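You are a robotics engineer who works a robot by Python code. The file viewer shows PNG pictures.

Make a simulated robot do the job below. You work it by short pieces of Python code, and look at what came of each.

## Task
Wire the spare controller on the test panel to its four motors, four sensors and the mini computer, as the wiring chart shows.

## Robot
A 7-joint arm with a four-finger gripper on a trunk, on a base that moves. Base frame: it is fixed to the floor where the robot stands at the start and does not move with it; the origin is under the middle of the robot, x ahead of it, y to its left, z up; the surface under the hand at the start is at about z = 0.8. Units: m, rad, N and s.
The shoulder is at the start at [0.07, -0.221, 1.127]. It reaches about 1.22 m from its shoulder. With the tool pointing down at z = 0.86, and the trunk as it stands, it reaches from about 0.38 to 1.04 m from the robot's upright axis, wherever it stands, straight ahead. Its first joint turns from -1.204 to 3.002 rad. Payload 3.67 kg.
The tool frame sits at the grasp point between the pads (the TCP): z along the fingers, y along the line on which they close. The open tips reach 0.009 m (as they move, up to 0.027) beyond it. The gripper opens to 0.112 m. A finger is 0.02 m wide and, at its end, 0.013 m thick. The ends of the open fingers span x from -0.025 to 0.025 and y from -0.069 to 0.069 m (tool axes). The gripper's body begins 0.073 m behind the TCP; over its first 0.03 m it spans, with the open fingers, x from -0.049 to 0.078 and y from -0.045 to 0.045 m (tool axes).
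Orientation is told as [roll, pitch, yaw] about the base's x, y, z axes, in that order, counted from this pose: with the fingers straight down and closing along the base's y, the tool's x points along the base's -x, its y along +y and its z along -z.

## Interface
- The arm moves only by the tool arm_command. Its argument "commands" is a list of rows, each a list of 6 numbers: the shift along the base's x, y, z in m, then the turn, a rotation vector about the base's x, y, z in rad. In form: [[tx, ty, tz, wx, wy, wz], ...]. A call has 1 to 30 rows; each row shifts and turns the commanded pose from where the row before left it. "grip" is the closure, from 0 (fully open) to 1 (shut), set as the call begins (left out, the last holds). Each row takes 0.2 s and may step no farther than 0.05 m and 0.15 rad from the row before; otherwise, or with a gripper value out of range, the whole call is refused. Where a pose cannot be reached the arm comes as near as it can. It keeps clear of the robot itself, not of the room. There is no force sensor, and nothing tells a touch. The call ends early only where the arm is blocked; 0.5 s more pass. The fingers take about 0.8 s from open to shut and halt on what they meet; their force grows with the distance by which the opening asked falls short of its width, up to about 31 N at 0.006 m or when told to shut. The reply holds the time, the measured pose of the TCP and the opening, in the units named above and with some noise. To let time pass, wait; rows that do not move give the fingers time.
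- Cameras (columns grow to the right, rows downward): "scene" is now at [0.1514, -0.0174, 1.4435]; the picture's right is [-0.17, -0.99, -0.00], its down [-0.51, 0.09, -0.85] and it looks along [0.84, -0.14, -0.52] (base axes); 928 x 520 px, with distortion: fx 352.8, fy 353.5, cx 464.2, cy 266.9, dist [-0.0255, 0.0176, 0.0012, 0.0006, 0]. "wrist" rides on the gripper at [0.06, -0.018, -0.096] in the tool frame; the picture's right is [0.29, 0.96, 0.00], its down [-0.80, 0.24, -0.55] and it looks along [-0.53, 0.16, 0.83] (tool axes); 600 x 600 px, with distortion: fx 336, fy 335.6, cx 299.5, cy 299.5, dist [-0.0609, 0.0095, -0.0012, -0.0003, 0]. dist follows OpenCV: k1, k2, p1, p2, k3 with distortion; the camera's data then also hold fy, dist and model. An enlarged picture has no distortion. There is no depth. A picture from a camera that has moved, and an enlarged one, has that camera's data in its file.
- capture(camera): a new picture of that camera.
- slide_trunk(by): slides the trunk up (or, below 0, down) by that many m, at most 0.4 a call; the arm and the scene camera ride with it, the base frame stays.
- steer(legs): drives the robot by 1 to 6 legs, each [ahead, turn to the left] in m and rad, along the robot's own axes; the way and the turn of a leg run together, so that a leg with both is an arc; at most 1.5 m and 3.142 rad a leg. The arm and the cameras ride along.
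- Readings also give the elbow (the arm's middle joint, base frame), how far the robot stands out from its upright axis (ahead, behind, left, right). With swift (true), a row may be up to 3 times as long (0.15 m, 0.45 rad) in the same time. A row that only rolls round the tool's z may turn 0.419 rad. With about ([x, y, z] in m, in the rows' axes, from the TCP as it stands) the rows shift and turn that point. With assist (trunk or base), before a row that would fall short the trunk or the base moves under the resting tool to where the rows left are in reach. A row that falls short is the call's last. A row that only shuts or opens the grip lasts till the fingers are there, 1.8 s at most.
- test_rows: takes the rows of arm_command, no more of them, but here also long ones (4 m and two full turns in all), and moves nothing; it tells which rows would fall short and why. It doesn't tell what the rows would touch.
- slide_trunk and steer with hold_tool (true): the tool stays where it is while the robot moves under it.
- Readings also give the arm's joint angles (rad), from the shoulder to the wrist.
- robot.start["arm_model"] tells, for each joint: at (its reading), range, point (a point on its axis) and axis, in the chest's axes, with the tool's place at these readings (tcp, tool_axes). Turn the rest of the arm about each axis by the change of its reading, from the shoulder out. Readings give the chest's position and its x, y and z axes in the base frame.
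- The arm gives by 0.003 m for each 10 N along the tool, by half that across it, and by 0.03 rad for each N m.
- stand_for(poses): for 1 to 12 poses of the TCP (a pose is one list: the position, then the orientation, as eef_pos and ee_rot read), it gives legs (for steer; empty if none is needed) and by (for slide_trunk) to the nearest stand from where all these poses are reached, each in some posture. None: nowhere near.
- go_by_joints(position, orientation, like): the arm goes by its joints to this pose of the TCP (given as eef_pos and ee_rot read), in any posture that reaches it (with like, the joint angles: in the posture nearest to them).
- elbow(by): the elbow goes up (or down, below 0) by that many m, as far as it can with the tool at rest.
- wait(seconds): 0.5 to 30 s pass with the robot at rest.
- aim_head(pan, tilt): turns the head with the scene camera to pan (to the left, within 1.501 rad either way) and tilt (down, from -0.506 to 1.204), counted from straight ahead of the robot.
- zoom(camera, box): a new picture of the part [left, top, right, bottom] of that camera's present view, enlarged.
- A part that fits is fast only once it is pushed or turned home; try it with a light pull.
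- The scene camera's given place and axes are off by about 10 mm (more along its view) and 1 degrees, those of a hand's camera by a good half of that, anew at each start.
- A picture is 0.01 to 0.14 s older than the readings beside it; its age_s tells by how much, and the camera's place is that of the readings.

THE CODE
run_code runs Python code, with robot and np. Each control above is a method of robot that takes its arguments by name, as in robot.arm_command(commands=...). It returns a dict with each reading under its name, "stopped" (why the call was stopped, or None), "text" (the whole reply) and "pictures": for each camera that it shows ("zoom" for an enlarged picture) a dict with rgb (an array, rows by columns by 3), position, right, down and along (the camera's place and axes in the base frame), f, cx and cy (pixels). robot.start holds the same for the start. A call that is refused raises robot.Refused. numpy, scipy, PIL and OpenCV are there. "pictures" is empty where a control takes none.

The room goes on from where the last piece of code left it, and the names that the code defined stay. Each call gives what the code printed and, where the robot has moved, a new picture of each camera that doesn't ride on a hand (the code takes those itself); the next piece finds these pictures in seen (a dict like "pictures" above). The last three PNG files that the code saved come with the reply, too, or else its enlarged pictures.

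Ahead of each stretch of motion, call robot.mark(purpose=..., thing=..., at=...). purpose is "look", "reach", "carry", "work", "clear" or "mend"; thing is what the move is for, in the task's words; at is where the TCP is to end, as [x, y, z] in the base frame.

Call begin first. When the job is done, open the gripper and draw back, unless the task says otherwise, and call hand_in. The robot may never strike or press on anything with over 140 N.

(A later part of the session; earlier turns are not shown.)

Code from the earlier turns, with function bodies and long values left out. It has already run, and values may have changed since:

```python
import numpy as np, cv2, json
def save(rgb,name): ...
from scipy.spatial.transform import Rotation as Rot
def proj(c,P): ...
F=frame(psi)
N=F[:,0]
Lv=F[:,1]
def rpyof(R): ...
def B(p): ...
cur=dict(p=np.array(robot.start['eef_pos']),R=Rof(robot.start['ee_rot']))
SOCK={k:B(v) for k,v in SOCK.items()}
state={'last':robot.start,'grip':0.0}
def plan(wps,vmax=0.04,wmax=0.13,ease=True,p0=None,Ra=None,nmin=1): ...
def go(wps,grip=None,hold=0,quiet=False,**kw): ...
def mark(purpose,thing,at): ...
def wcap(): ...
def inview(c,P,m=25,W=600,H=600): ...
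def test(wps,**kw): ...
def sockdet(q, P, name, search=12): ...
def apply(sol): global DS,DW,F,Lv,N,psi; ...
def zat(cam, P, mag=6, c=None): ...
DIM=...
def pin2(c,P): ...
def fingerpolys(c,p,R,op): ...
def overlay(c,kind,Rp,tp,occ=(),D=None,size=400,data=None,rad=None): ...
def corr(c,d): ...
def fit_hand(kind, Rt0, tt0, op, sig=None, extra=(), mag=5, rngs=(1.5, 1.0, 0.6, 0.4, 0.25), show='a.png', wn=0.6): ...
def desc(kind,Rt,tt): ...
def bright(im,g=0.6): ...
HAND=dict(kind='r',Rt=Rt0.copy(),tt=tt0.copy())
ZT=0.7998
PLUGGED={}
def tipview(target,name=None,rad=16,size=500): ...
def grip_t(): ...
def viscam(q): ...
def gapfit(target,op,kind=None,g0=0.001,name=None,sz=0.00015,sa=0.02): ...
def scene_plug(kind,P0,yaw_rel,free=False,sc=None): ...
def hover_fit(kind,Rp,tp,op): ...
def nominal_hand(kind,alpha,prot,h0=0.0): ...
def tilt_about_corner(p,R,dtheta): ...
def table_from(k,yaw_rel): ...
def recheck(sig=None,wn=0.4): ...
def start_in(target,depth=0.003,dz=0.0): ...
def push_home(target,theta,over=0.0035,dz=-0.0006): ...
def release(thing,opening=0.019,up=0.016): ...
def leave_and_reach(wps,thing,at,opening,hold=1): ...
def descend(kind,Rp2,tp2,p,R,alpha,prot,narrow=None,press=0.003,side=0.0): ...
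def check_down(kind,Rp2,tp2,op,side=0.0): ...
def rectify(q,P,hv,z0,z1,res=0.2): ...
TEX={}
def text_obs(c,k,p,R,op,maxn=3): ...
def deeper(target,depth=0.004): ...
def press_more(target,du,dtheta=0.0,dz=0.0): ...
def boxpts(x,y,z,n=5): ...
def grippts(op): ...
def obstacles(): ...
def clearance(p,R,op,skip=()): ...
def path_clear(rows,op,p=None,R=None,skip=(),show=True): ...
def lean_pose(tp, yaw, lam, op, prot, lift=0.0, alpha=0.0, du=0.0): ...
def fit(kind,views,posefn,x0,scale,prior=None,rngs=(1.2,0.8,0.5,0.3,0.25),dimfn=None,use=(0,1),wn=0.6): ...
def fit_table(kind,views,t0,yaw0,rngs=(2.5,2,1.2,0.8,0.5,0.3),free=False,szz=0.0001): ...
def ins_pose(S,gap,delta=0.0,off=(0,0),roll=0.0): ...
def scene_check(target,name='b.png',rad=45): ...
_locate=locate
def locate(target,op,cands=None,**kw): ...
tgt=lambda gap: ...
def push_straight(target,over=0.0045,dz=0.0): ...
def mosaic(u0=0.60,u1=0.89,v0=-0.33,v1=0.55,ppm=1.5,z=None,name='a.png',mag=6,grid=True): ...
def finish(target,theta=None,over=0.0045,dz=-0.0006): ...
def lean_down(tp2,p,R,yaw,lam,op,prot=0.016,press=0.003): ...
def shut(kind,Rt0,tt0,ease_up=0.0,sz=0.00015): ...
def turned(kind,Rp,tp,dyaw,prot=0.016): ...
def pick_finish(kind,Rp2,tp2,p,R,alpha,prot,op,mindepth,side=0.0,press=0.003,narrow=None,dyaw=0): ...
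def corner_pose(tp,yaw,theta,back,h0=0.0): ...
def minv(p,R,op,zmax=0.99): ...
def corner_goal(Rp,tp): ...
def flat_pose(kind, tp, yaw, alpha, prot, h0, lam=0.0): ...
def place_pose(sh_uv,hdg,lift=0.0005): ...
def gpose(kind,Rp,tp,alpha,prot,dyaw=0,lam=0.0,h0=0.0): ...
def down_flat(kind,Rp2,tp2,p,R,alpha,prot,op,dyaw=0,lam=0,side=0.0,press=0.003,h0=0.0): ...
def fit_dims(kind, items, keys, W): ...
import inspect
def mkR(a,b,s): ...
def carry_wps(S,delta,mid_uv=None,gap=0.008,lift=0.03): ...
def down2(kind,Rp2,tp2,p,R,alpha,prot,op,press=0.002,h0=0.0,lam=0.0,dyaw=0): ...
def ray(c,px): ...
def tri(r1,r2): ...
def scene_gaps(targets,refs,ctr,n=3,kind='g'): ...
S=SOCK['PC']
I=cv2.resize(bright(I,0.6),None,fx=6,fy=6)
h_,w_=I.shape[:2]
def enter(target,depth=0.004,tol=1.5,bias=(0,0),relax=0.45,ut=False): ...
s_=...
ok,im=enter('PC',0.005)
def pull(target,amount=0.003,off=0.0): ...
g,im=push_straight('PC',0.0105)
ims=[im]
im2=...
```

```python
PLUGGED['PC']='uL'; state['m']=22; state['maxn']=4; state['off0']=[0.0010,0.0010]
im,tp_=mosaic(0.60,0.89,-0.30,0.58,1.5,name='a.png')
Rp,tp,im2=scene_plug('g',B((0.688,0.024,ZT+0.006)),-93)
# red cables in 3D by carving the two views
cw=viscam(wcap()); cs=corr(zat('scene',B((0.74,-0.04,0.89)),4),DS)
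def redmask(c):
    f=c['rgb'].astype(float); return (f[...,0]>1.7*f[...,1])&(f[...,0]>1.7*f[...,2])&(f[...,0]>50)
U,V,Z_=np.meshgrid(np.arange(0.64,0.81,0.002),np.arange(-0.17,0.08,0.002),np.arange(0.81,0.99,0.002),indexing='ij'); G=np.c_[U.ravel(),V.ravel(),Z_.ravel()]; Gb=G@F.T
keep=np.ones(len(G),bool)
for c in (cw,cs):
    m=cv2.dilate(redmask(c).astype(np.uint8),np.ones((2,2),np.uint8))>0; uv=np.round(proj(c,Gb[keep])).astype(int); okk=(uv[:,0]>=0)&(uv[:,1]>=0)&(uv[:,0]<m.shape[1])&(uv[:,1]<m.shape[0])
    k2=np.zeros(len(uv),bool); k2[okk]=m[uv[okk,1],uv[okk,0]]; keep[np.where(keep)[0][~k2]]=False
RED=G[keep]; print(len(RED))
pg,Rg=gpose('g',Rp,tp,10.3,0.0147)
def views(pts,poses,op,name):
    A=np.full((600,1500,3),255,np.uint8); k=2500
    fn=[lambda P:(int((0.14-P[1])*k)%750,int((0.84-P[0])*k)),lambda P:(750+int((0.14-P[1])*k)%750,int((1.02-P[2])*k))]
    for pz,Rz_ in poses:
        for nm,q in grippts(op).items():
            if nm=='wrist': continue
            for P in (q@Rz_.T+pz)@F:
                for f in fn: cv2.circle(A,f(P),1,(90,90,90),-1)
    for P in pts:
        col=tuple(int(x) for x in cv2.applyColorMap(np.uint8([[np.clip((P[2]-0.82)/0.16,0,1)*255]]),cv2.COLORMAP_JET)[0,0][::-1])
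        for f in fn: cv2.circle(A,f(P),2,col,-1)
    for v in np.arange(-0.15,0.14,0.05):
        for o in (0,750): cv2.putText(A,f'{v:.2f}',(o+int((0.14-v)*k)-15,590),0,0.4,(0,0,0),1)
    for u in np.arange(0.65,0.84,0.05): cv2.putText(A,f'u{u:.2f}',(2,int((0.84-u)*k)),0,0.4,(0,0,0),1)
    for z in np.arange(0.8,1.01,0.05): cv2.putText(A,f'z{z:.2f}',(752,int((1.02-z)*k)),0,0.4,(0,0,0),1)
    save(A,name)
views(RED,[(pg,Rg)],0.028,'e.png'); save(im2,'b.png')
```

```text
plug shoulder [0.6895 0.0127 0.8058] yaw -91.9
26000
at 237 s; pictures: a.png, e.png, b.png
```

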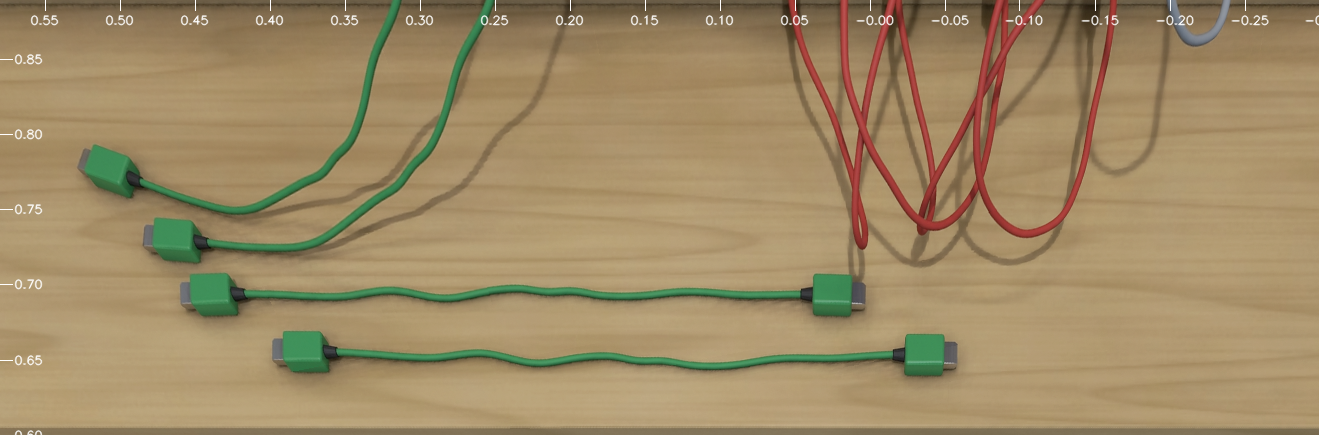

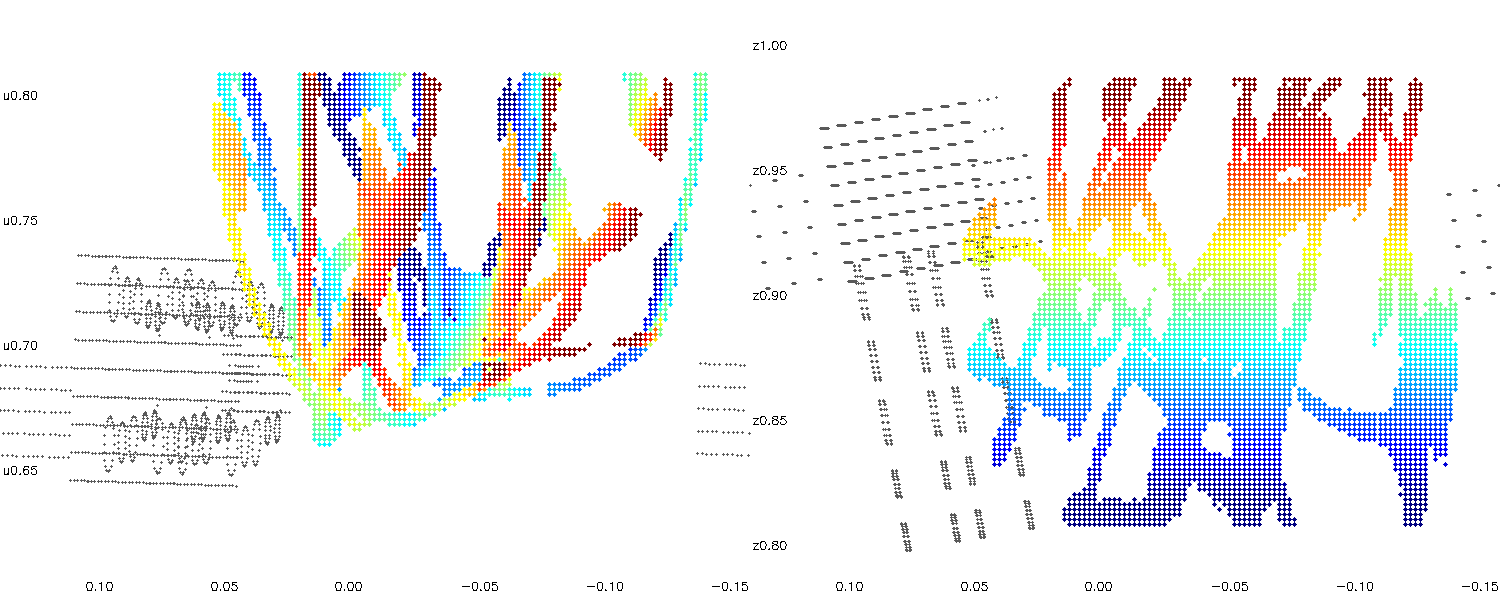

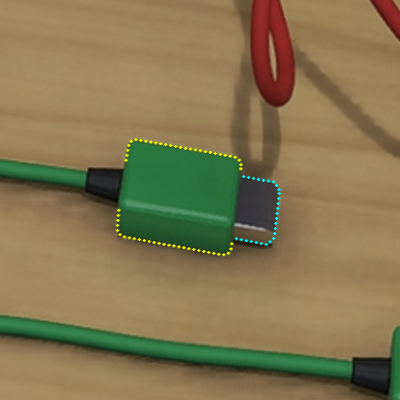

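```python
op=0.028
ph,Rh=gpose('g',Rp,tp,10.3,0.015,0,0,0.007)
p1=cur['p']-cur['R'][:,2]*0.018-N*0.004
wps=[(p1,cur['R'],0.009),
     (B((0.755,-0.10,1.16)),mkR(cur['R'],Rh,0.08),0.03),
     (B((0.70,0.06,1.06)),mkR(cur['R'],Rh,0.62),0.045),
     (ph+np.array([0,0,0.05])+Lv*0.02,Rh,0.04),(ph,Rh,0.016)]
rows=plan(wps); print(len(rows)); c_=path_clear(rows,op,skip=('plugPC',)); t_=test(wps); print(t_)
if c_>0.003 and 'every' in t_:
    mark('clear','grey plug in PC',p1)
    leave_and_reach(wps,'third green cable\'s plug',ph-np.array([0,0,0.007]),op)
    Rp2,tp2,p,R,im=hover_fit('g',Rp,tp,op)
    w=wcap()
    save(np.hstack([cv2.resize(bright(w['rgb'],0.7),(600,600)),cv2.resize(im,(600,600))]),'e.png')
```

```text
21
min clearance 8.8 mm fingers-PC at row 0/21; end 69.3 body-plugA
every row is in reach
t=241.9 uvz=[0.6901 0.0563 0.8386] err_mm=[-0.8887 -0.7982  0.765 ] rot_err_deg=[-0.1278  0.0043  0.0186] open=0.0278 stopped=None
hover: shift vs scene [ 0.8  0.2 -0.2] alpha 10.57 side 0.28 roll -0.09 prot 14.89 depth -10.28 shoulder [-37.75   1.11  39.83] tip [-46.7    1.16  41.5 ]
at 242 s; pictures: scene, e.png
```

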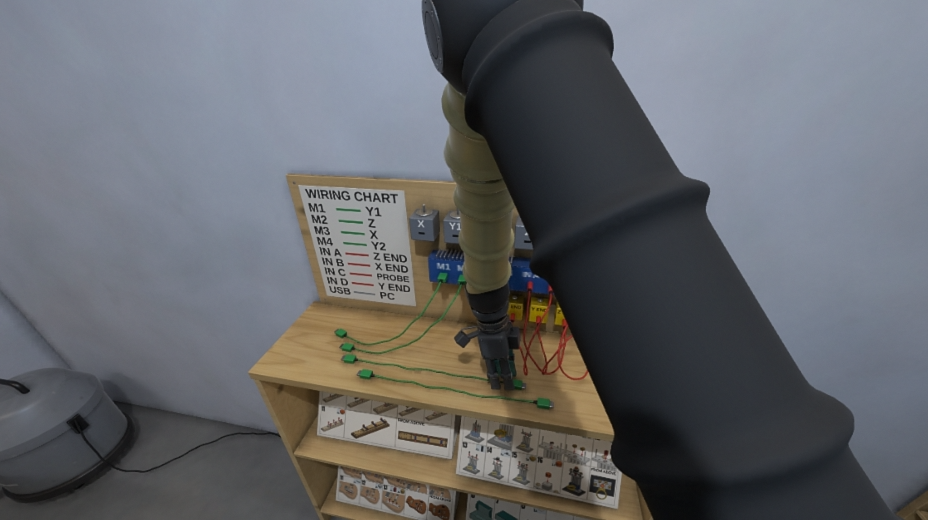

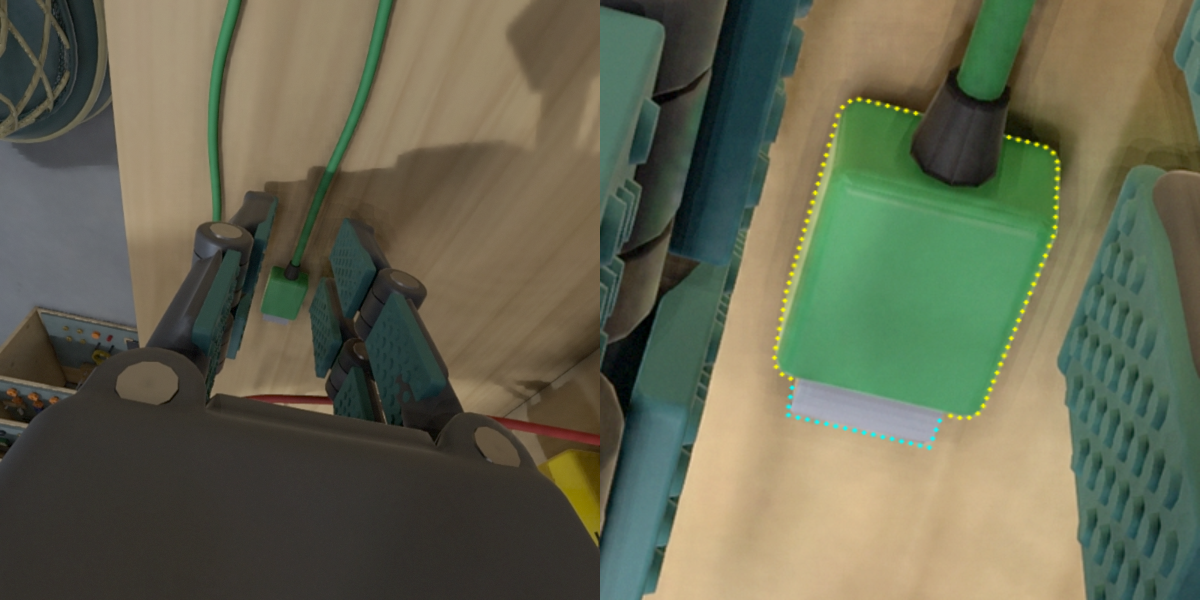

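```python
def pick_table(kind,Rp2,tp2,p,R,alpha,prot,op):
    Rt0,tt0,he,hc,im1=down2(kind,Rp2,tp2,p,R,alpha,prot,op)
    ims=[im1]; pr=(tt0-np.array([-.025,0,.027]))@Rt0[:,0]; okk=False
    if min(he,hc)<0.0016 and abs(pr-prot)<0.003 and abs(tt0[1])<0.0025:
        Rn,tn=nominal_hand(kind,np.degrees(np.arctan2(Rt0[2,0],-Rt0[0,0])),pr,0.0008)
        ims.append(shut(kind,Rn,tn)); okk=True
    save(np.hstack(ims),'e.png'); return okk
print(pick_table('g',Rp2,tp2,p,R,10.3,0.014,op))
```

```text
t=242.8 uvz=[0.6911 0.0565 0.8306] err_mm=[-0.7415  0.4454  1.765 ] rot_err_deg=[-0.0724 -0.054   0.0862] open=0.0278 stopped=None
hover: shift vs scene [-0.6 -0.4  0.1] alpha 10.51 side -0.01 roll 0.12 prot 14.58 depth -4.38 shoulder [-38.54   1.34  33.97] tip [-47.48   1.34  35.63]
corner by eef -0.3 by cam 1.3 | free alpha 10.85 side -0.02 roll 0.51 prot 14.58 depth -4.30 shoulder [-38.51   1.4   33.98] tip [-47.44   1.4   35.69]
t=243.6 uvz=[0.692  0.0572 0.832 ] err_mm=[0.1731 1.1263 3.165 ] rot_err_deg=[-0.1297 -0.052   0.0289] open=0.02 stopped=None
held: alpha 10.58 side -0.22 roll -0.38 prot 14.81 depth -4.02 shoulder [-38.81  -0.35  33.67] tip [-47.76  -0.39  35.34]
True
at 244 s; pictures: scene, e.png
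```

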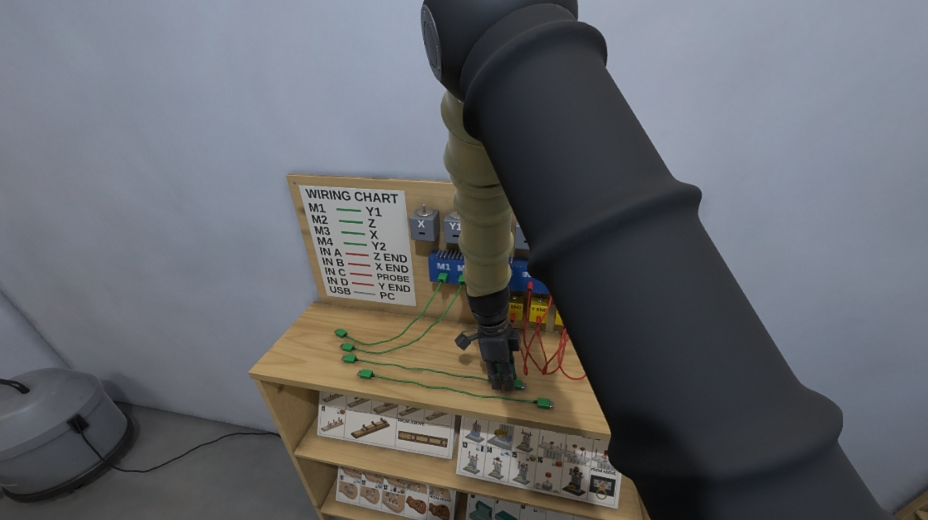

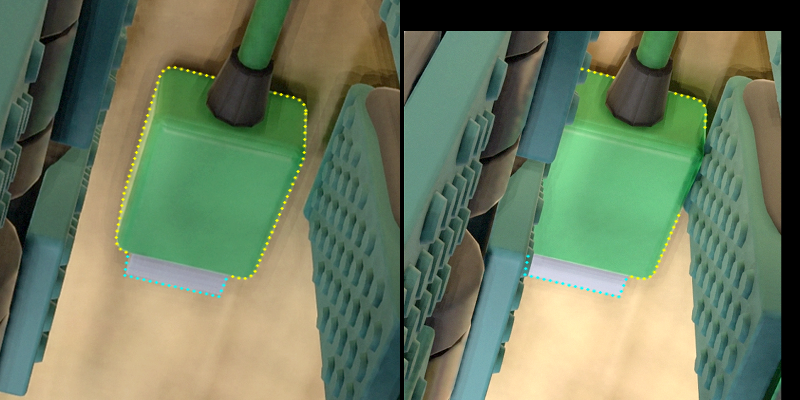

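```python
S=SOCK['M3']
pi_,Ri=ins_pose(S,0.008,2.2,off=(-0.001,-0.0007)); pa=pi_-N*0.022
wps=[(cur['p']+np.array([0,0,0.008]),cur['R'],0.012),(cur['p']+np.array([0,0,0.035])+Lv*0.022,mkR(cur['R'],Ri,0.04),0.02),
     (B((0.705,0.105,0.945)),mkR(cur['R'],Ri,0.6),0.03),(pa,Ri,0.025),(pi_,Ri,0.01)]
rows=plan(wps); print(len(rows)); c_=path_clear(rows,0.02); t_=test(wps); print(t_)
if c_>0.003 and 'every' in t_:
    mark('carry','third green plug to M3',pi_)
    go(wps,hold=1)
    locate('M3',HAND['op'],usetarget=False)
    save(cv2.resize(tipview('M3'),(500,500)),'e.png')
```

```text
18
min clearance 16.6 mm fingers-plugM2 at row 15/18; end 17.8 fingers-plugM2
every row is in reach
t=247.9 uvz=[0.7827 0.1247 1.0065] err_mm=[ 1.6899 -0.4556  2.1358] rot_err_deg=[ 0.1066  0.0058 -0.054 ] open=0.02 stopped=None
locate M3: used m3*4 m4*4 a*4 (max res 0.8) | tip rel [-8.49 -1.92  1.23] up/left/roll [ 2.17 -0.09  0.11] | vs cmd [-0.48 -0.89  1.95]
at 248 s; pictures: scene, e.png
```

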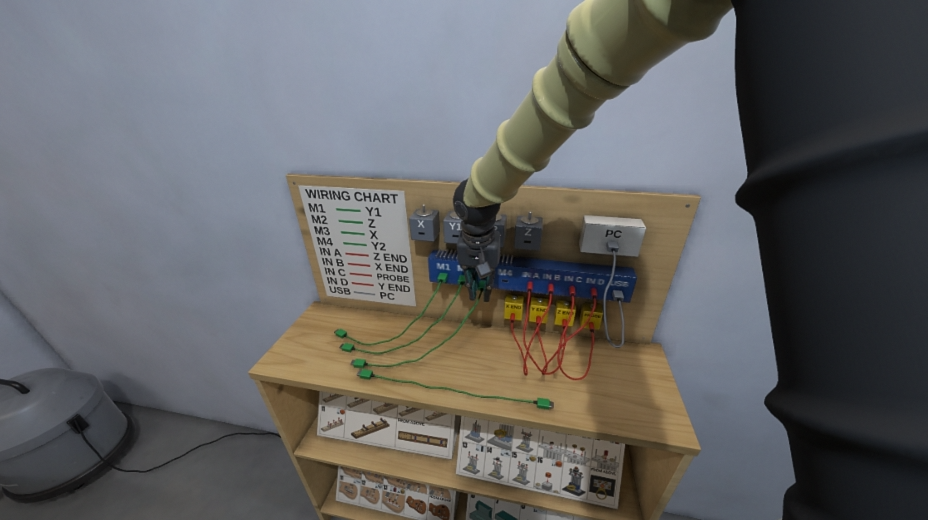

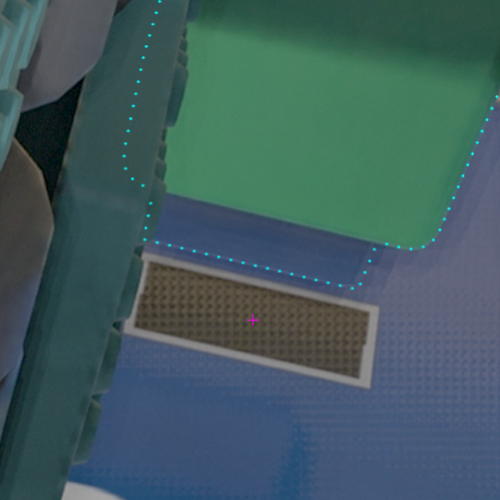

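```python
def seat_tilt(target,theta=13.5,total=0.0086,dz=-0.0008):
    L=state['loc']; d0=-(L['p']-cur['p'])@N
    g,im=push_home(target,theta,total-d0,dz); ims=[im]
    if abs(state['last']['opening']-HAND['op'])>0.0015: print('GRIP CHANGED'); return False,ims
    if 0.00015<=g<0.002 and -(state['loc']['p']-cur['p'])@N<0.0095:
        g,im=press_more(target,g+0.0008); ims.append(im)
    if g<0.00025 and abs(state['last']['opening']-HAND['op'])<0.0015:
        g2,im=pull(target,0.003); ims.append(im); return g2<0.0006,ims
    return False,ims
state['off0']=[0.0003,0.001]
mark('work','green plug into M3',cur['p']+N*0.022)
ok,im=enter('M3',0.005); ims=[im]
print(ok, state['last']['opening'])
if ok:
    ok,i2=seat_tilt('M3'); ims+=i2; print(ok)
save(np.hstack(ims),'e.png')
```

```text
locate M3: used m1*2 m3*4 m4*4 a*4 (max res 0.6) | tip rel [-2.84  1.24 -0.96] up/left/roll [ 2.16 -0.18  0.06] | vs cmd [-0.31  1.    0.57]
locate M3: used m1*4 m3*4 m4*4 a*4 (max res 0.6) | tip rel [ 2.14 -0.23  1.06] up/left/roll [ 2.   -0.05  0.1 ] | vs cmd [-3.1   0.63  1.79]
True 0.02
t=250.9 uvz=[0.798  0.1247 1.0056] err_mm=[-8.4143 -0.7736  2.3169] rot_err_deg=[0.0984 0.6985 0.1128] open=0.02 stopped=None
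locate M3: used m1*4 m3*4 m4*4 a*4 (max res 0.5) | tip rel [ 8.85 -0.36  1.54] up/left/roll [ 2.48 -0.01  0.37] | vs cmd [-8.64  0.2   3.05]
gap M3: 0.09 mm  v,z [-0.16  0.01] rot [ 0.4 -0.7  0.3] sd 0.27 | hand: alpha 12.40 side 0.10 roll -0.40 prot 15.06 depth -4.68 shoulder [-38.71  -0.16  34.81] tip [-47.59  -0.14  36.77]
t=252.2 uvz=[0.7995 0.1252 1.005 ] err_mm=[ 4.7148 -0.1895  1.7169] rot_err_deg=[ 0.2113 -0.6766  0.0272] open=0.02 stopped=None
locate M3: used m1*4 m3*4 m4*4 a*4 (max res 0.8) | tip rel [ 8.6  -0.35  1.69] up/left/roll [ 3.83 -0.07  0.5 ] | vs cmd [2.22 0.19 1.92]
gap M3: 0.58 mm  v,z [-0.14  0.02] rot [ 0.6 -1.2  0.5] sd 0.30 | hand: alpha 13.18 side 0.31 roll -0.52 prot 14.85 depth -4.41 shoulder [-38.45  -0.16  34.68] tip [-47.31  -0.11  36.75]
True
at 252 s; pictures: scene, e.png
```

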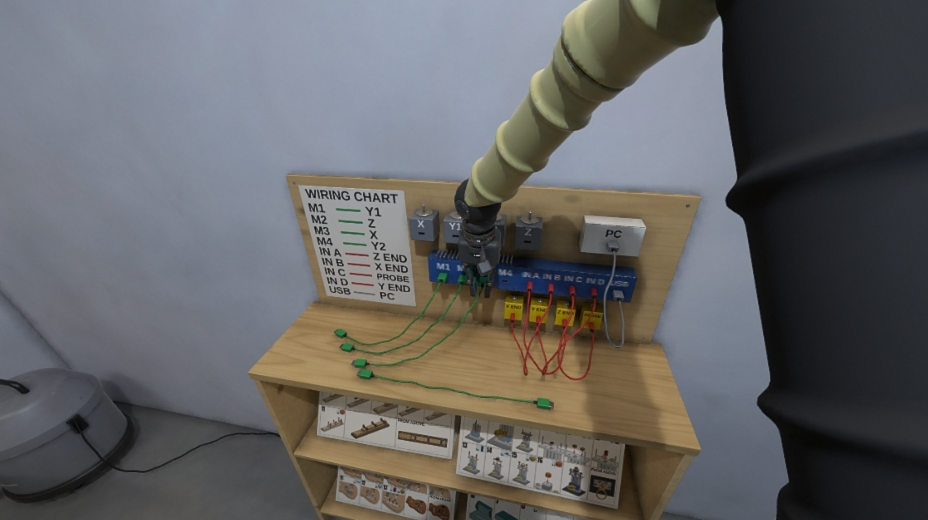

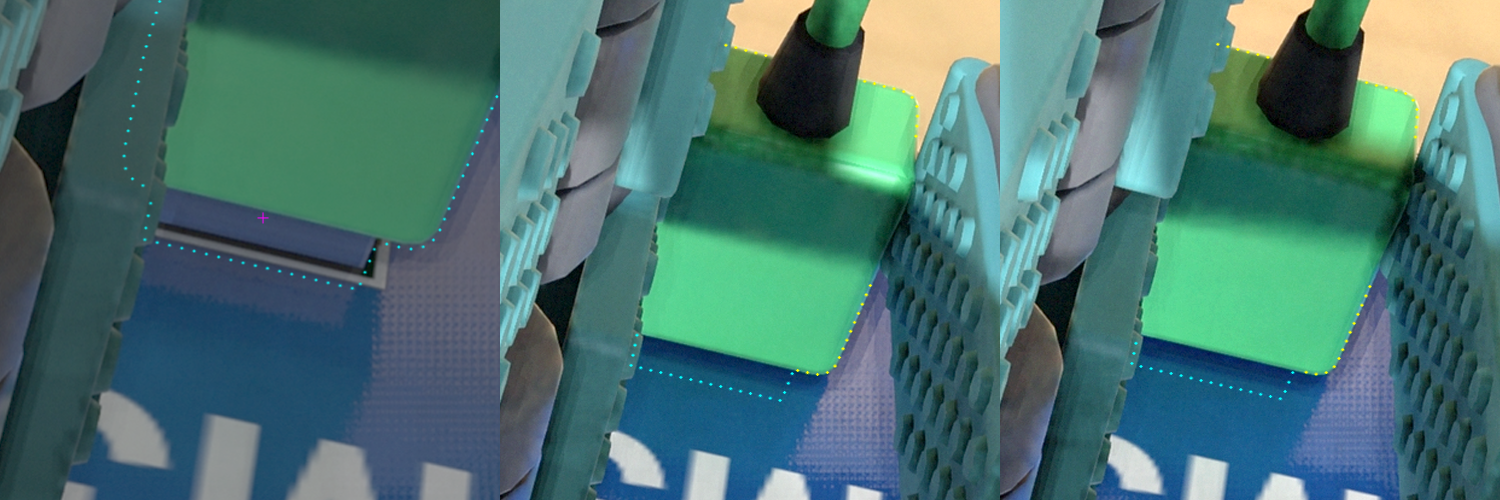

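```python
PLUGGED['M3']='g3R'
def scene_q(k,refs):
    q=corr(zat('scene',SOCK[k],6),DS); sh=[]
    for r_ in refs:
        if not inview(q,SOCK[r_],40): continue
        uv,s_,_,_=sockdet(q,SOCK[r_],r_,3)
        if s_>0.75: sh.append(uv-pin2(q,SOCK[r_][None])[0])
    shm=np.mean(sh,0) if sh else np.zeros(2); return dict(q,cx=q['cx']+shm[0],cy=q['cy']+shm[1])
def text_anchor(q,k,m=10):
    # shift the picture's centre so that the label above socket k lies where it is known to be
    I,G,uv,ok=rectify(q,SOCK[k],26,2,40); g=cv2.GaussianBlur(I.astype(np.float32).mean(2),(0,0),1.3); out=[]
    for t,off in TEX[k][1]:
        x=int(round((26-(off@Lv)*1000)/0.2)); y=int(round((40-off[2]*1000)/0.2))
        if not ok[y-25:y+26,x-22:x+24].all(): continue
        x0,y0=max(x-22-m,0),max(y-25-m,0); r=cv2.matchTemplate(g[y0:y+26+m,x0:x+24+m],t,cv2.TM_CCOEFF_NORMED); _,mx,_,loc=cv2.minMaxLoc(r)
        if mx>0.93 and 0<loc[0]<r.shape[1]-1 and 0<loc[1]<r.shape[0]-1:
            sub=lambda a,b,c_:0.5*(a-c_)/(a-2*b+c_)
            xx=x0+loc[0]+22.5+sub(*r[loc[1],loc[0]-1:loc[0]+2]); yy=y0+loc[1]+25+sub(*r[loc[1]-1:loc[1]+2,loc[0]])
            Pm=SOCK[k]+Lv*(26-xx*0.2)/1000+np.array([0,0,(40-yy*0.2)/1000]); out.append(pin2(q,Pm[None])[0]-pin2(q,(SOCK[k]+off)[None])[0])
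    if len(out)<3: return None,0
    sh=np.median(out,0); return dict(q,cx=q['cx']+sh[0],cy=q['cy']+sh[1]),len(out)
def seat_fit(k,qs,kind='g'):
    S=SOCK[k]; posefn=lambda x:(F@Rot.from_rotvec(x[3:]).as_matrix(),S+F@x[:3])
    x0=np.zeros(6); sig=np.array([.005,.001,.001,.02,.03,.03])
    x,sd,data=fit(kind,qs,posefn,x0,np.r_[[.001]*3,[.03]*3],prior=lambda y:(y-x0)/sig,rngs=(1.5,1,0.8,0.5,0.4),use=(0,))
    print(k,'gap',round(-x[0]*1000,2),'v,z',(x[1:3]*1000).round(2),'rot',np.degrees(x[3:]).round(1),'sd',(sd[:3]*1000).round(2))
    return [overlay(dict(q,rgb=bright(q['rgb'],0.7)),kind,*posefn(x),occ,size=400,rad=28) for q,occ in qs]
L=state['loc']; SV={}
qs,n1=text_anchor(corr(zat('scene',SOCK['M1'],6),DS),'M1'); qw0=viscam(zat('wrist',SOCK['M1']+np.array([0,0,0.008])-N*0.008,5,L['c'])); qw,n2=text_anchor(qw0,'M1'); print(n1,n2)
occ=fingerpolys(qw or qw0,L['p'],L['R'],0.02)
ims=seat_fit('M1',[(qs,()),(qw or qw0,occ)])
save(np.hstack(ims+[cv2.resize(bright(L['c']['rgb'],0.7),(400,400))]),'e.png')
```

```text
31 7
M1 gap 0.58 v,z [0.24 0.19] rot [-2.1 -0.5 -0. ] sd [0.17 0.22 0.25]
at 252 s; pictures: e.png
```

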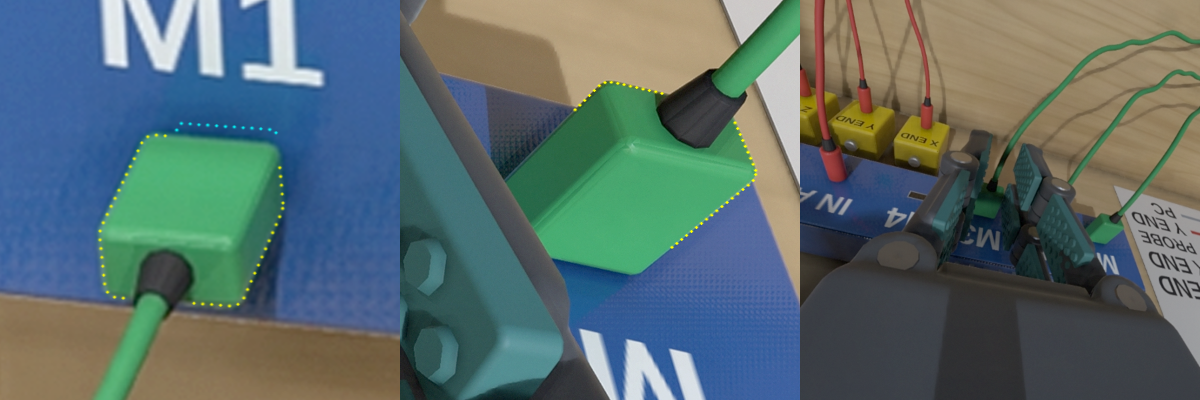

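```python
def seat_fit2(k,qs,kind='g'):
    D0=dict(DIM[kind]); DIM[kind].update(l=0.0002,ch=0.0001,c2=0.0001)
    try: return seat_fit(k,qs,kind)
    finally: DIM[kind].update(D0)
ims=seat_fit2('M1',[(qs,()),(qw,())])
SV['M1']=(qs,qw)
save(np.hstack(ims),'e.png')
im,tp_=mosaic(0.60,0.89,-0.30,0.58,1.5,name='a.png')
Rp,tp,im2=scene_plug('g',B((0.652,-0.036,ZT+0.006)),-90)
pg,Rg=gpose('g',Rp,tp,10.3,0.0147); views(RED,[(pg,Rg)],0.028,'b.png')
```

```text
M1 gap 0.52 v,z [0.22 0.41] rot [-2.7 -1.3 -0.4] sd [0.16 0.16 0.15]
plug shoulder [ 0.6504 -0.0483  0.8058] yaw -90.5
at 252 s; pictures: e.png, a.png, b.png
```

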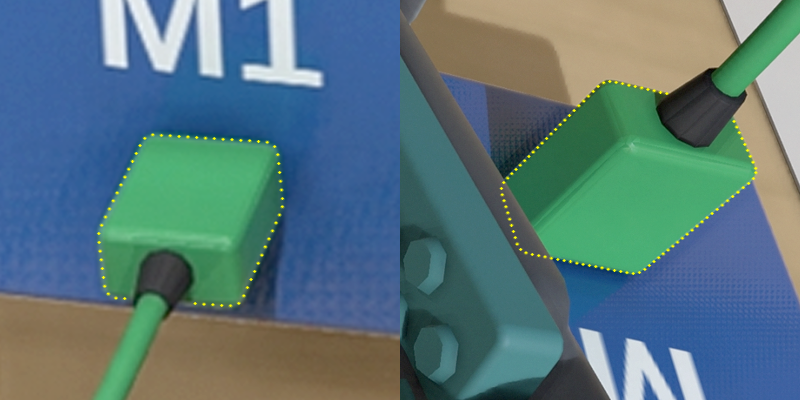

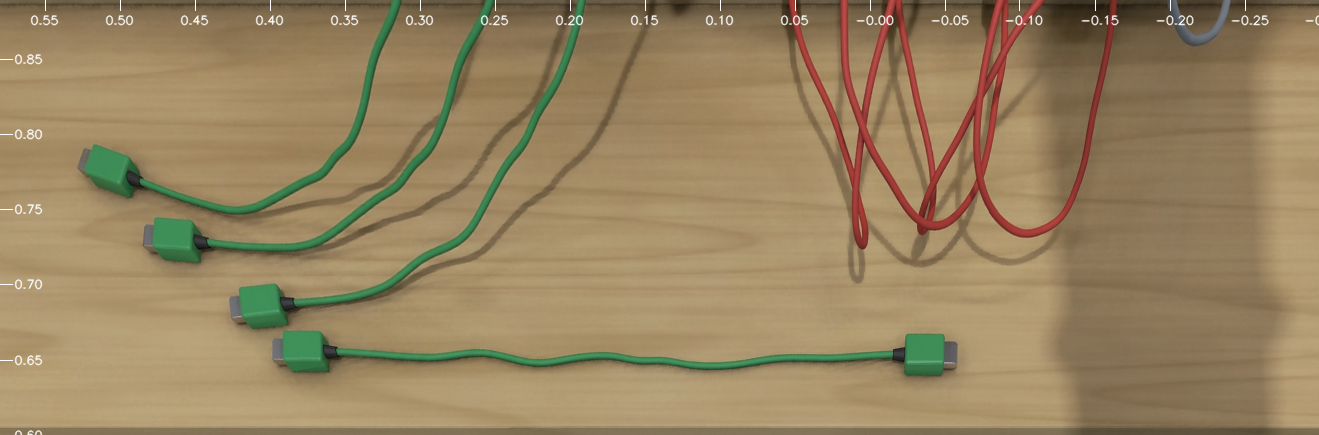

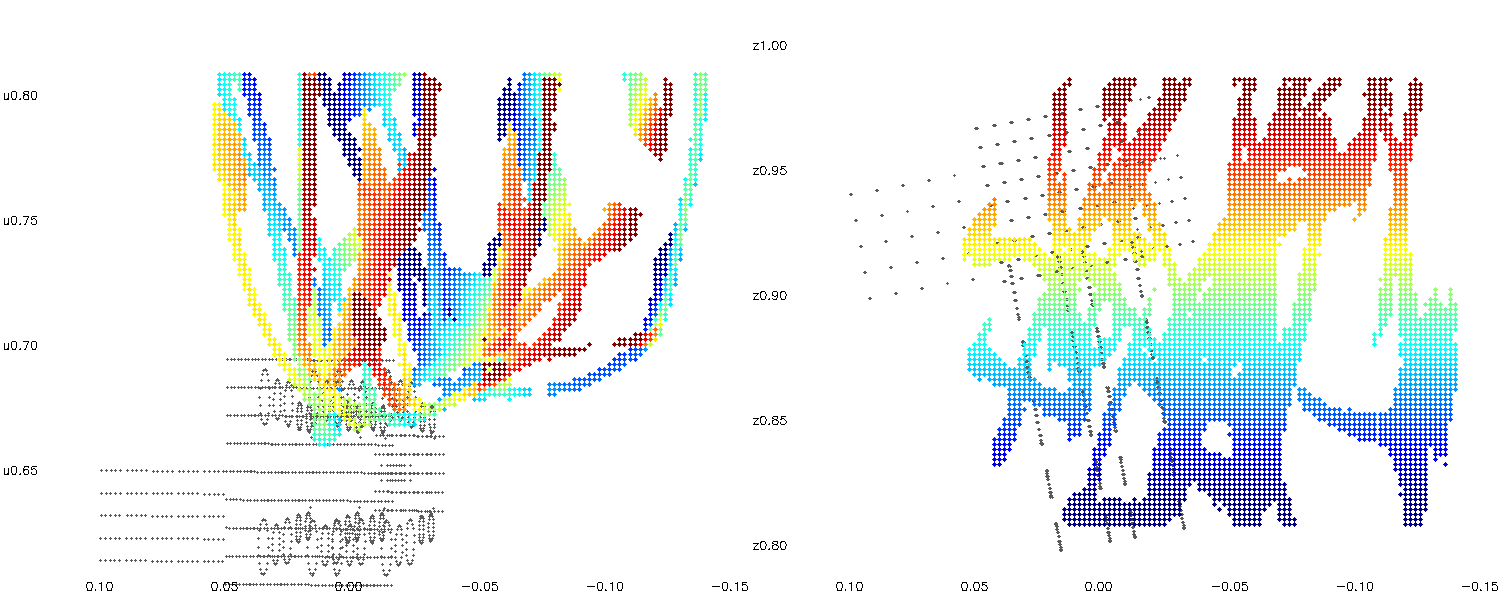

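```python
op=0.028
ph,Rh=gpose('g',Rp,tp,10.3,0.0145,0,0,0.0075)
p1=cur['p']-cur['R'][:,2]*0.016-N*0.006
up=np.array([0,0,1.])
wps=[(p1,cur['R'],0.009),
     (B((0.74,0.10,1.03)),mkR(cur['R'],Rh,0.12),0.028),
     (B((0.635,0.02,0.965)),mkR(cur['R'],Rh,0.72),0.04),
     (ph+up*0.03-N*0.03,Rh,0.035),(ph+up*0.006-N*0.008,Rh,0.016),(ph,Rh,0.008)]
rows=plan(wps); print(len(rows)); c_=path_clear(rows,op,skip=('plugM3',)); t_=test(wps); print(t_)
if c_>0.003 and 'every' in t_:
    mark('clear','green plug in M3',p1)
    leave_and_reach(wps,'fourth green cable\'s plug',ph-np.array([0,0,0.007]),op)
    Rp2,tp2,p,R,im=hover_fit('g',Rp,tp,op)
    w=wcap()
    save(np.hstack([cv2.resize(bright(w['rgb'],0.7),(600,600)),cv2.resize(im,(600,600))]),'e.png')
```

```text
19
min clearance 7.3 mm bump-Y2 at row 0/19; end 102.4 body-plugA
every row is in reach
t=257.5 uvz=[ 0.6516 -0.0032  0.8375] err_mm=[ 0.7512  1.1802 -0.835 ] rot_err_deg=[-0.0125  0.1128  0.2597] open=0.0281 stopped=None
hover: shift vs scene [-0.7 -1.7 -0.1] alpha 10.30 side 0.25 roll -0.12 prot 16.00 depth -10.94 shoulder [-38.78   0.97  40.63] tip [-47.74   1.01  42.25]
at 258 s; pictures: scene, e.png
```

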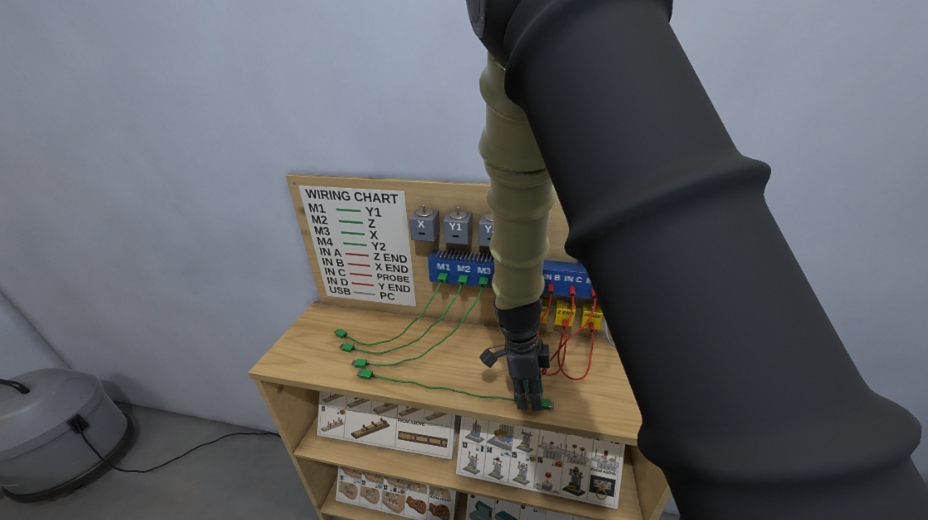

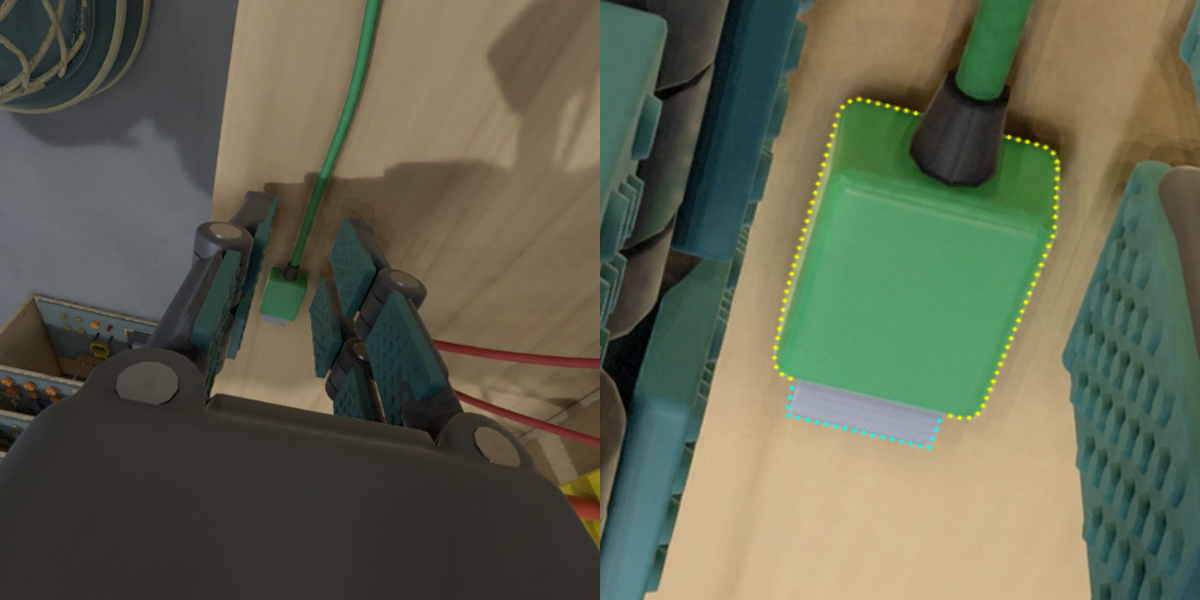

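```python
print(pick_table('g',Rp2,tp2,p,R,10.3,0.0148,op))
w=wcap(); save(cv2.resize(bright(w['rgb'],0.7),(600,600)),'a.png')
qs2,n1=text_anchor(corr(zat('scene',SOCK['M2'],6),DS),'M2'); print(n1); SV['M2s']=qs2
save(scene_gaps(['M1','M2','M3'],[],SOCK['M2'],n=1) if False else qs2['rgb'],'b.png')
```

```text
t=258.4 uvz=[ 0.6517 -0.0054  0.8308] err_mm=[0.1775 0.1323 1.965 ] rot_err_deg=[ 0.2159 -0.0014  0.3375] open=0.0281 stopped=None
hover: shift vs scene [ 1.5  2.3 -0.1] alpha 10.23 side 0.24 roll -0.03 prot 14.23 depth -3.54 shoulder [-38.38  -0.01  33.02] tip [-47.33   0.03  34.63]
corner by eef 0.0 by cam 0.6 | free alpha 10.36 side 0.08 roll 0.03 prot 15.39 depth -4.82 shoulder [-39.27   0.28  34.51] tip [-48.22   0.29  36.15]
t=259.2 uvz=[ 0.6516 -0.0053  0.8306] err_mm=[0.141  0.2254 1.765 ] rot_err_deg=[-0.0705  0.0007 -0.0063] open=0.0207 stopped=None
held: alpha 10.97 side 1.38 roll -0.02 prot 14.52 depth -3.67 shoulder [-38.56  -0.03  33.37] tip [-47.49   0.19  35.1 ]
True
34
at 259 s; pictures: scene, e.png, a.png, b.png
```

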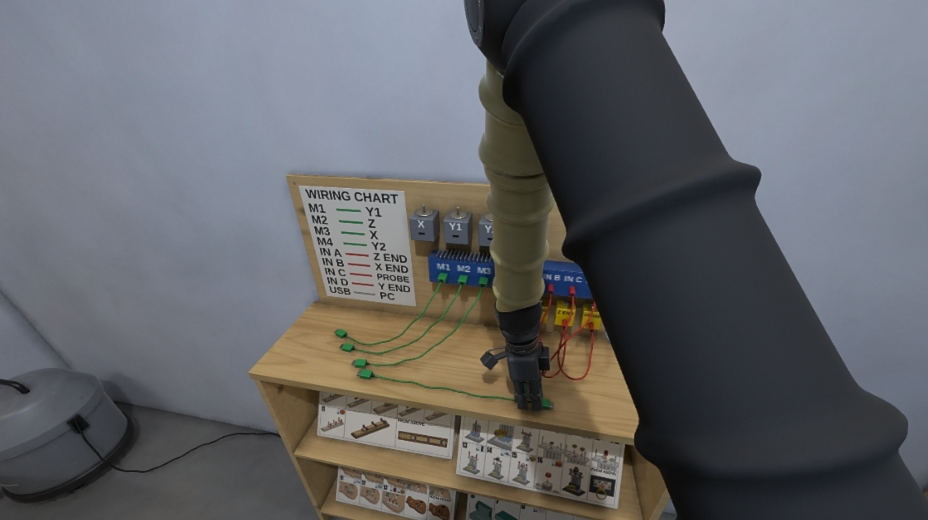

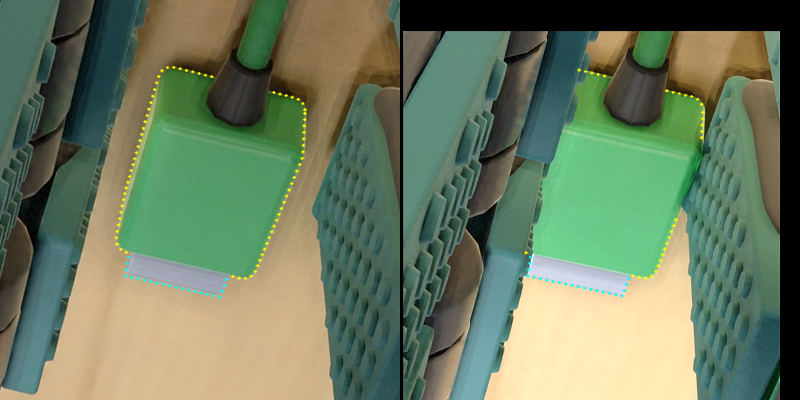

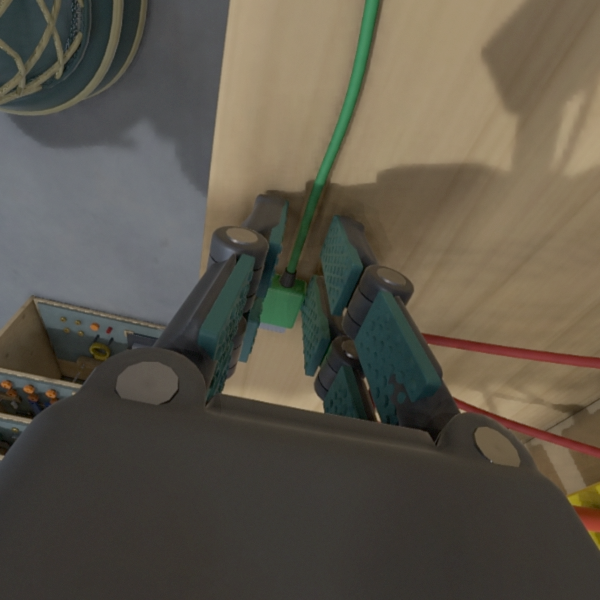

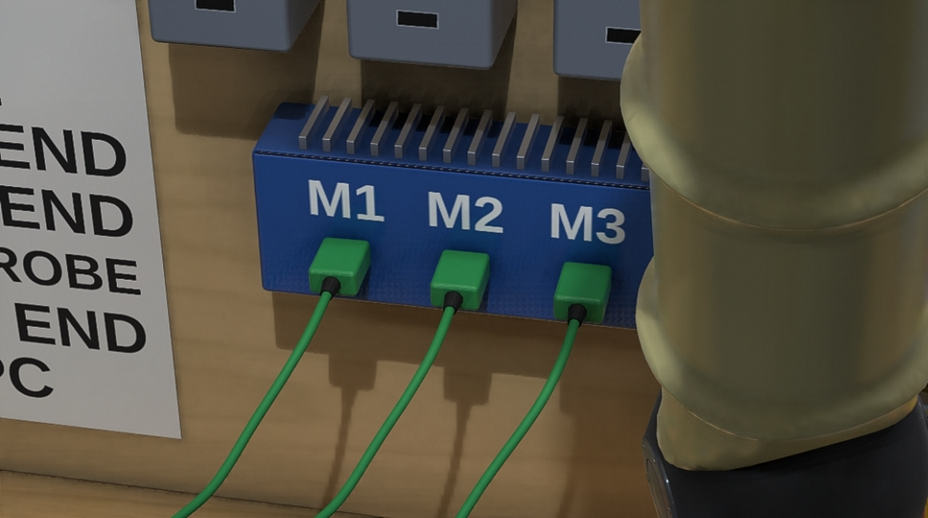

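```python
S=SOCK['M4']
pi_,Ri=ins_pose(S,0.008,2.0,off=(-0.0002,-0.0012)); pa=pi_-N*0.025
wps=[(cur['p']+up*0.008,cur['R'],0.012),(cur['p']+up*0.035+Lv*0.018-N*0.014,mkR(cur['R'],Ri,0.02),0.02),
     (B((0.655,0.065,0.94)),mkR(cur['R'],Ri,0.5),0.033),(pa,Ri,0.028),(pi_,Ri,0.01)]
rows=plan(wps); print(len(rows)); c_=path_clear(rows,0.02); t_=test(wps); print(t_)
if c_>0.003 and 'every' in t_:
    mark('carry','fourth green plug to M4',pi_)
    go(wps,hold=1)
    locate('M4',HAND['op'],usetarget=False)
    Rt,tt,x,sd,info=fit_hand('g',HAND['Rt'],HAND['tt'],HAND['op'],sig=[.0006,.0004,.0003,.01,.012,.012],mag=6,wn=0.05); print(desc('g',Rt,tt))
    q,occ,Rw,tw,p,R=info
    save(np.hstack([cv2.resize(tipview('M4'),(500,500)),overlay(dict(q,rgb=bright(q['rgb'],.6)),'g',Rw,tw,occ,size=500)]),'e.png')
```

```text
18
min clearance 16.5 mm fingers-plugM3 at row 15/18; end 16.8 fingers-plugM3
every row is in reach
t=263.4 uvz=[0.7818 0.0779 1.0044] err_mm=[0.5449 1.2426 0.8858] rot_err_deg=[ 0.3093  0.0685 -0.2758] open=0.0202 stopped=None
locate M4: used m1*4 m2*1 m4*4 a*4 b*4 (max res 2.1) | tip rel [-9.04  1.65  0.97] up/left/roll [ 1.87 -0.32  0.21] | vs cmd [-0.98  2.06  2.29]
alpha 11.20 side 0.75 roll 0.08 prot 14.51 depth -3.62 shoulder [-38.53  -0.14  33.37] tip [-47.46  -0.02  35.14]
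at 263 s; pictures: scene, e.png
```

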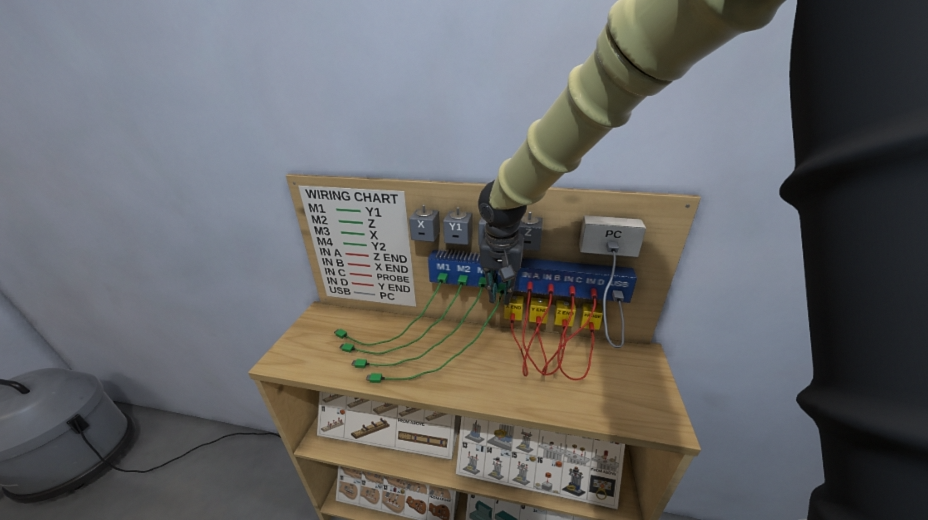

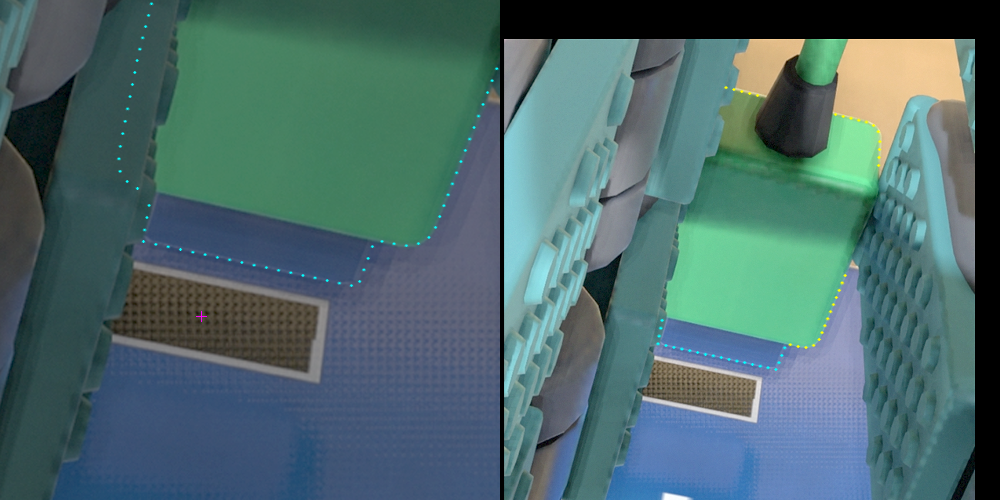

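```python
HAND.update(Rt=Rt,tt=tt); locate('M4',HAND['op'],usetarget=False)
mark('work','green plug into M4',cur['p']+N*0.022)
ok,im=enter('M4',0.005); ims=[im]
print(ok, state['last']['opening'])
if ok:
    ok,i2=seat_tilt('M4',theta=13.6,total=0.009); ims+=i2; print(ok)
save(np.hstack(ims),'e.png')
```

```text
locate M4: used m1*4 m2*1 m4*4 a*4 b*4 (max res 2.1) | tip rel [-9.06  1.45  0.92] up/left/roll [ 1.63 -0.95  0.13] | vs cmd [-0.98  2.07  2.29]
locate M4: used m1*4 m2*4 m4*4 a*4 b*4 (max res 18.1) | tip rel [-3.46  0.84 -0.3 ] up/left/roll [ 1.8  -0.95  0.14] | vs cmd [-1.51  2.1   1.25]
locate M4: used m1*4 m2*4 m4*4 a*4 b*4 (max res 0.4) | tip rel [ 2.3  -0.02 -0.21] up/left/roll [ 1.45 -1.02  0.07] | vs cmd [-4.07  2.18  1.36]
True 0.0202
t=266.8 uvz=[0.7997 0.0754 1.0054] err_mm=[-7.4157  1.3714  2.1867] rot_err_deg=[ 0.2055  0.9023 -0.1014] open=0.0202 stopped=None
locate M4: used m1*4 m2*4 m4*4 a*4 b*4 (max res 0.4) | tip rel [9.19 0.39 1.13] up/left/roll [ 1.78  1.04 -0.09] | vs cmd [-8.63  1.91  2.67]
gap M4: 0.38 mm  v,z [0.15 0.04] rot [ 0.2 -0.9  0.4] sd 0.28 | hand: alpha 12.12 side 0.09 roll -0.14 prot 14.08 depth -4.20 shoulder [-37.88  -0.21  34.06] tip [-46.78  -0.2   35.97]
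locate M4: used m1*4 m2*4 m4*4 a*4 b*4 (max res 0.3) | tip rel [10.22  0.38  1.64] up/left/roll [ 1.7   1.02 -0.13] | vs cmd [-8.75  1.93  3.25]
gap M4: -0.13 mm  v,z [0.17 0.02] rot [-0.1 -0.3  0.1] sd 0.27 | hand: alpha 12.60 side -0.17 roll 0.09 prot 13.60 depth -4.61 shoulder [-37.26  -0.17  34.46] tip [-46.14  -0.2   36.45]
t=268.8 uvz=[0.7996 0.0747 1.0056] err_mm=[3.0943 0.7033 2.3867] rot_err_deg=[ 0.3233 -0.4154 -0.3002] open=0.0202 stopped=None
locate M4: used m1*4 m2*4 m4*4 a*4 b*4 (max res 0.5) | tip rel [9.69 0.37 1.84] up/left/roll [3.36 0.86 0.01] | vs cmd [1.81 2.01 1.87]
gap M4: 0.68 mm  v,z [0.19 0.04] rot [ 0.3 -1.1  0.2] sd 0.29 | hand: alpha 13.51 side 0.08 roll -0.20 prot 13.33 depth -4.28 shoulder [-36.97  -0.19  34.27] tip [-45.81  -0.17  36.4 ]
False
at 269 s; pictures: scene, e.png
```

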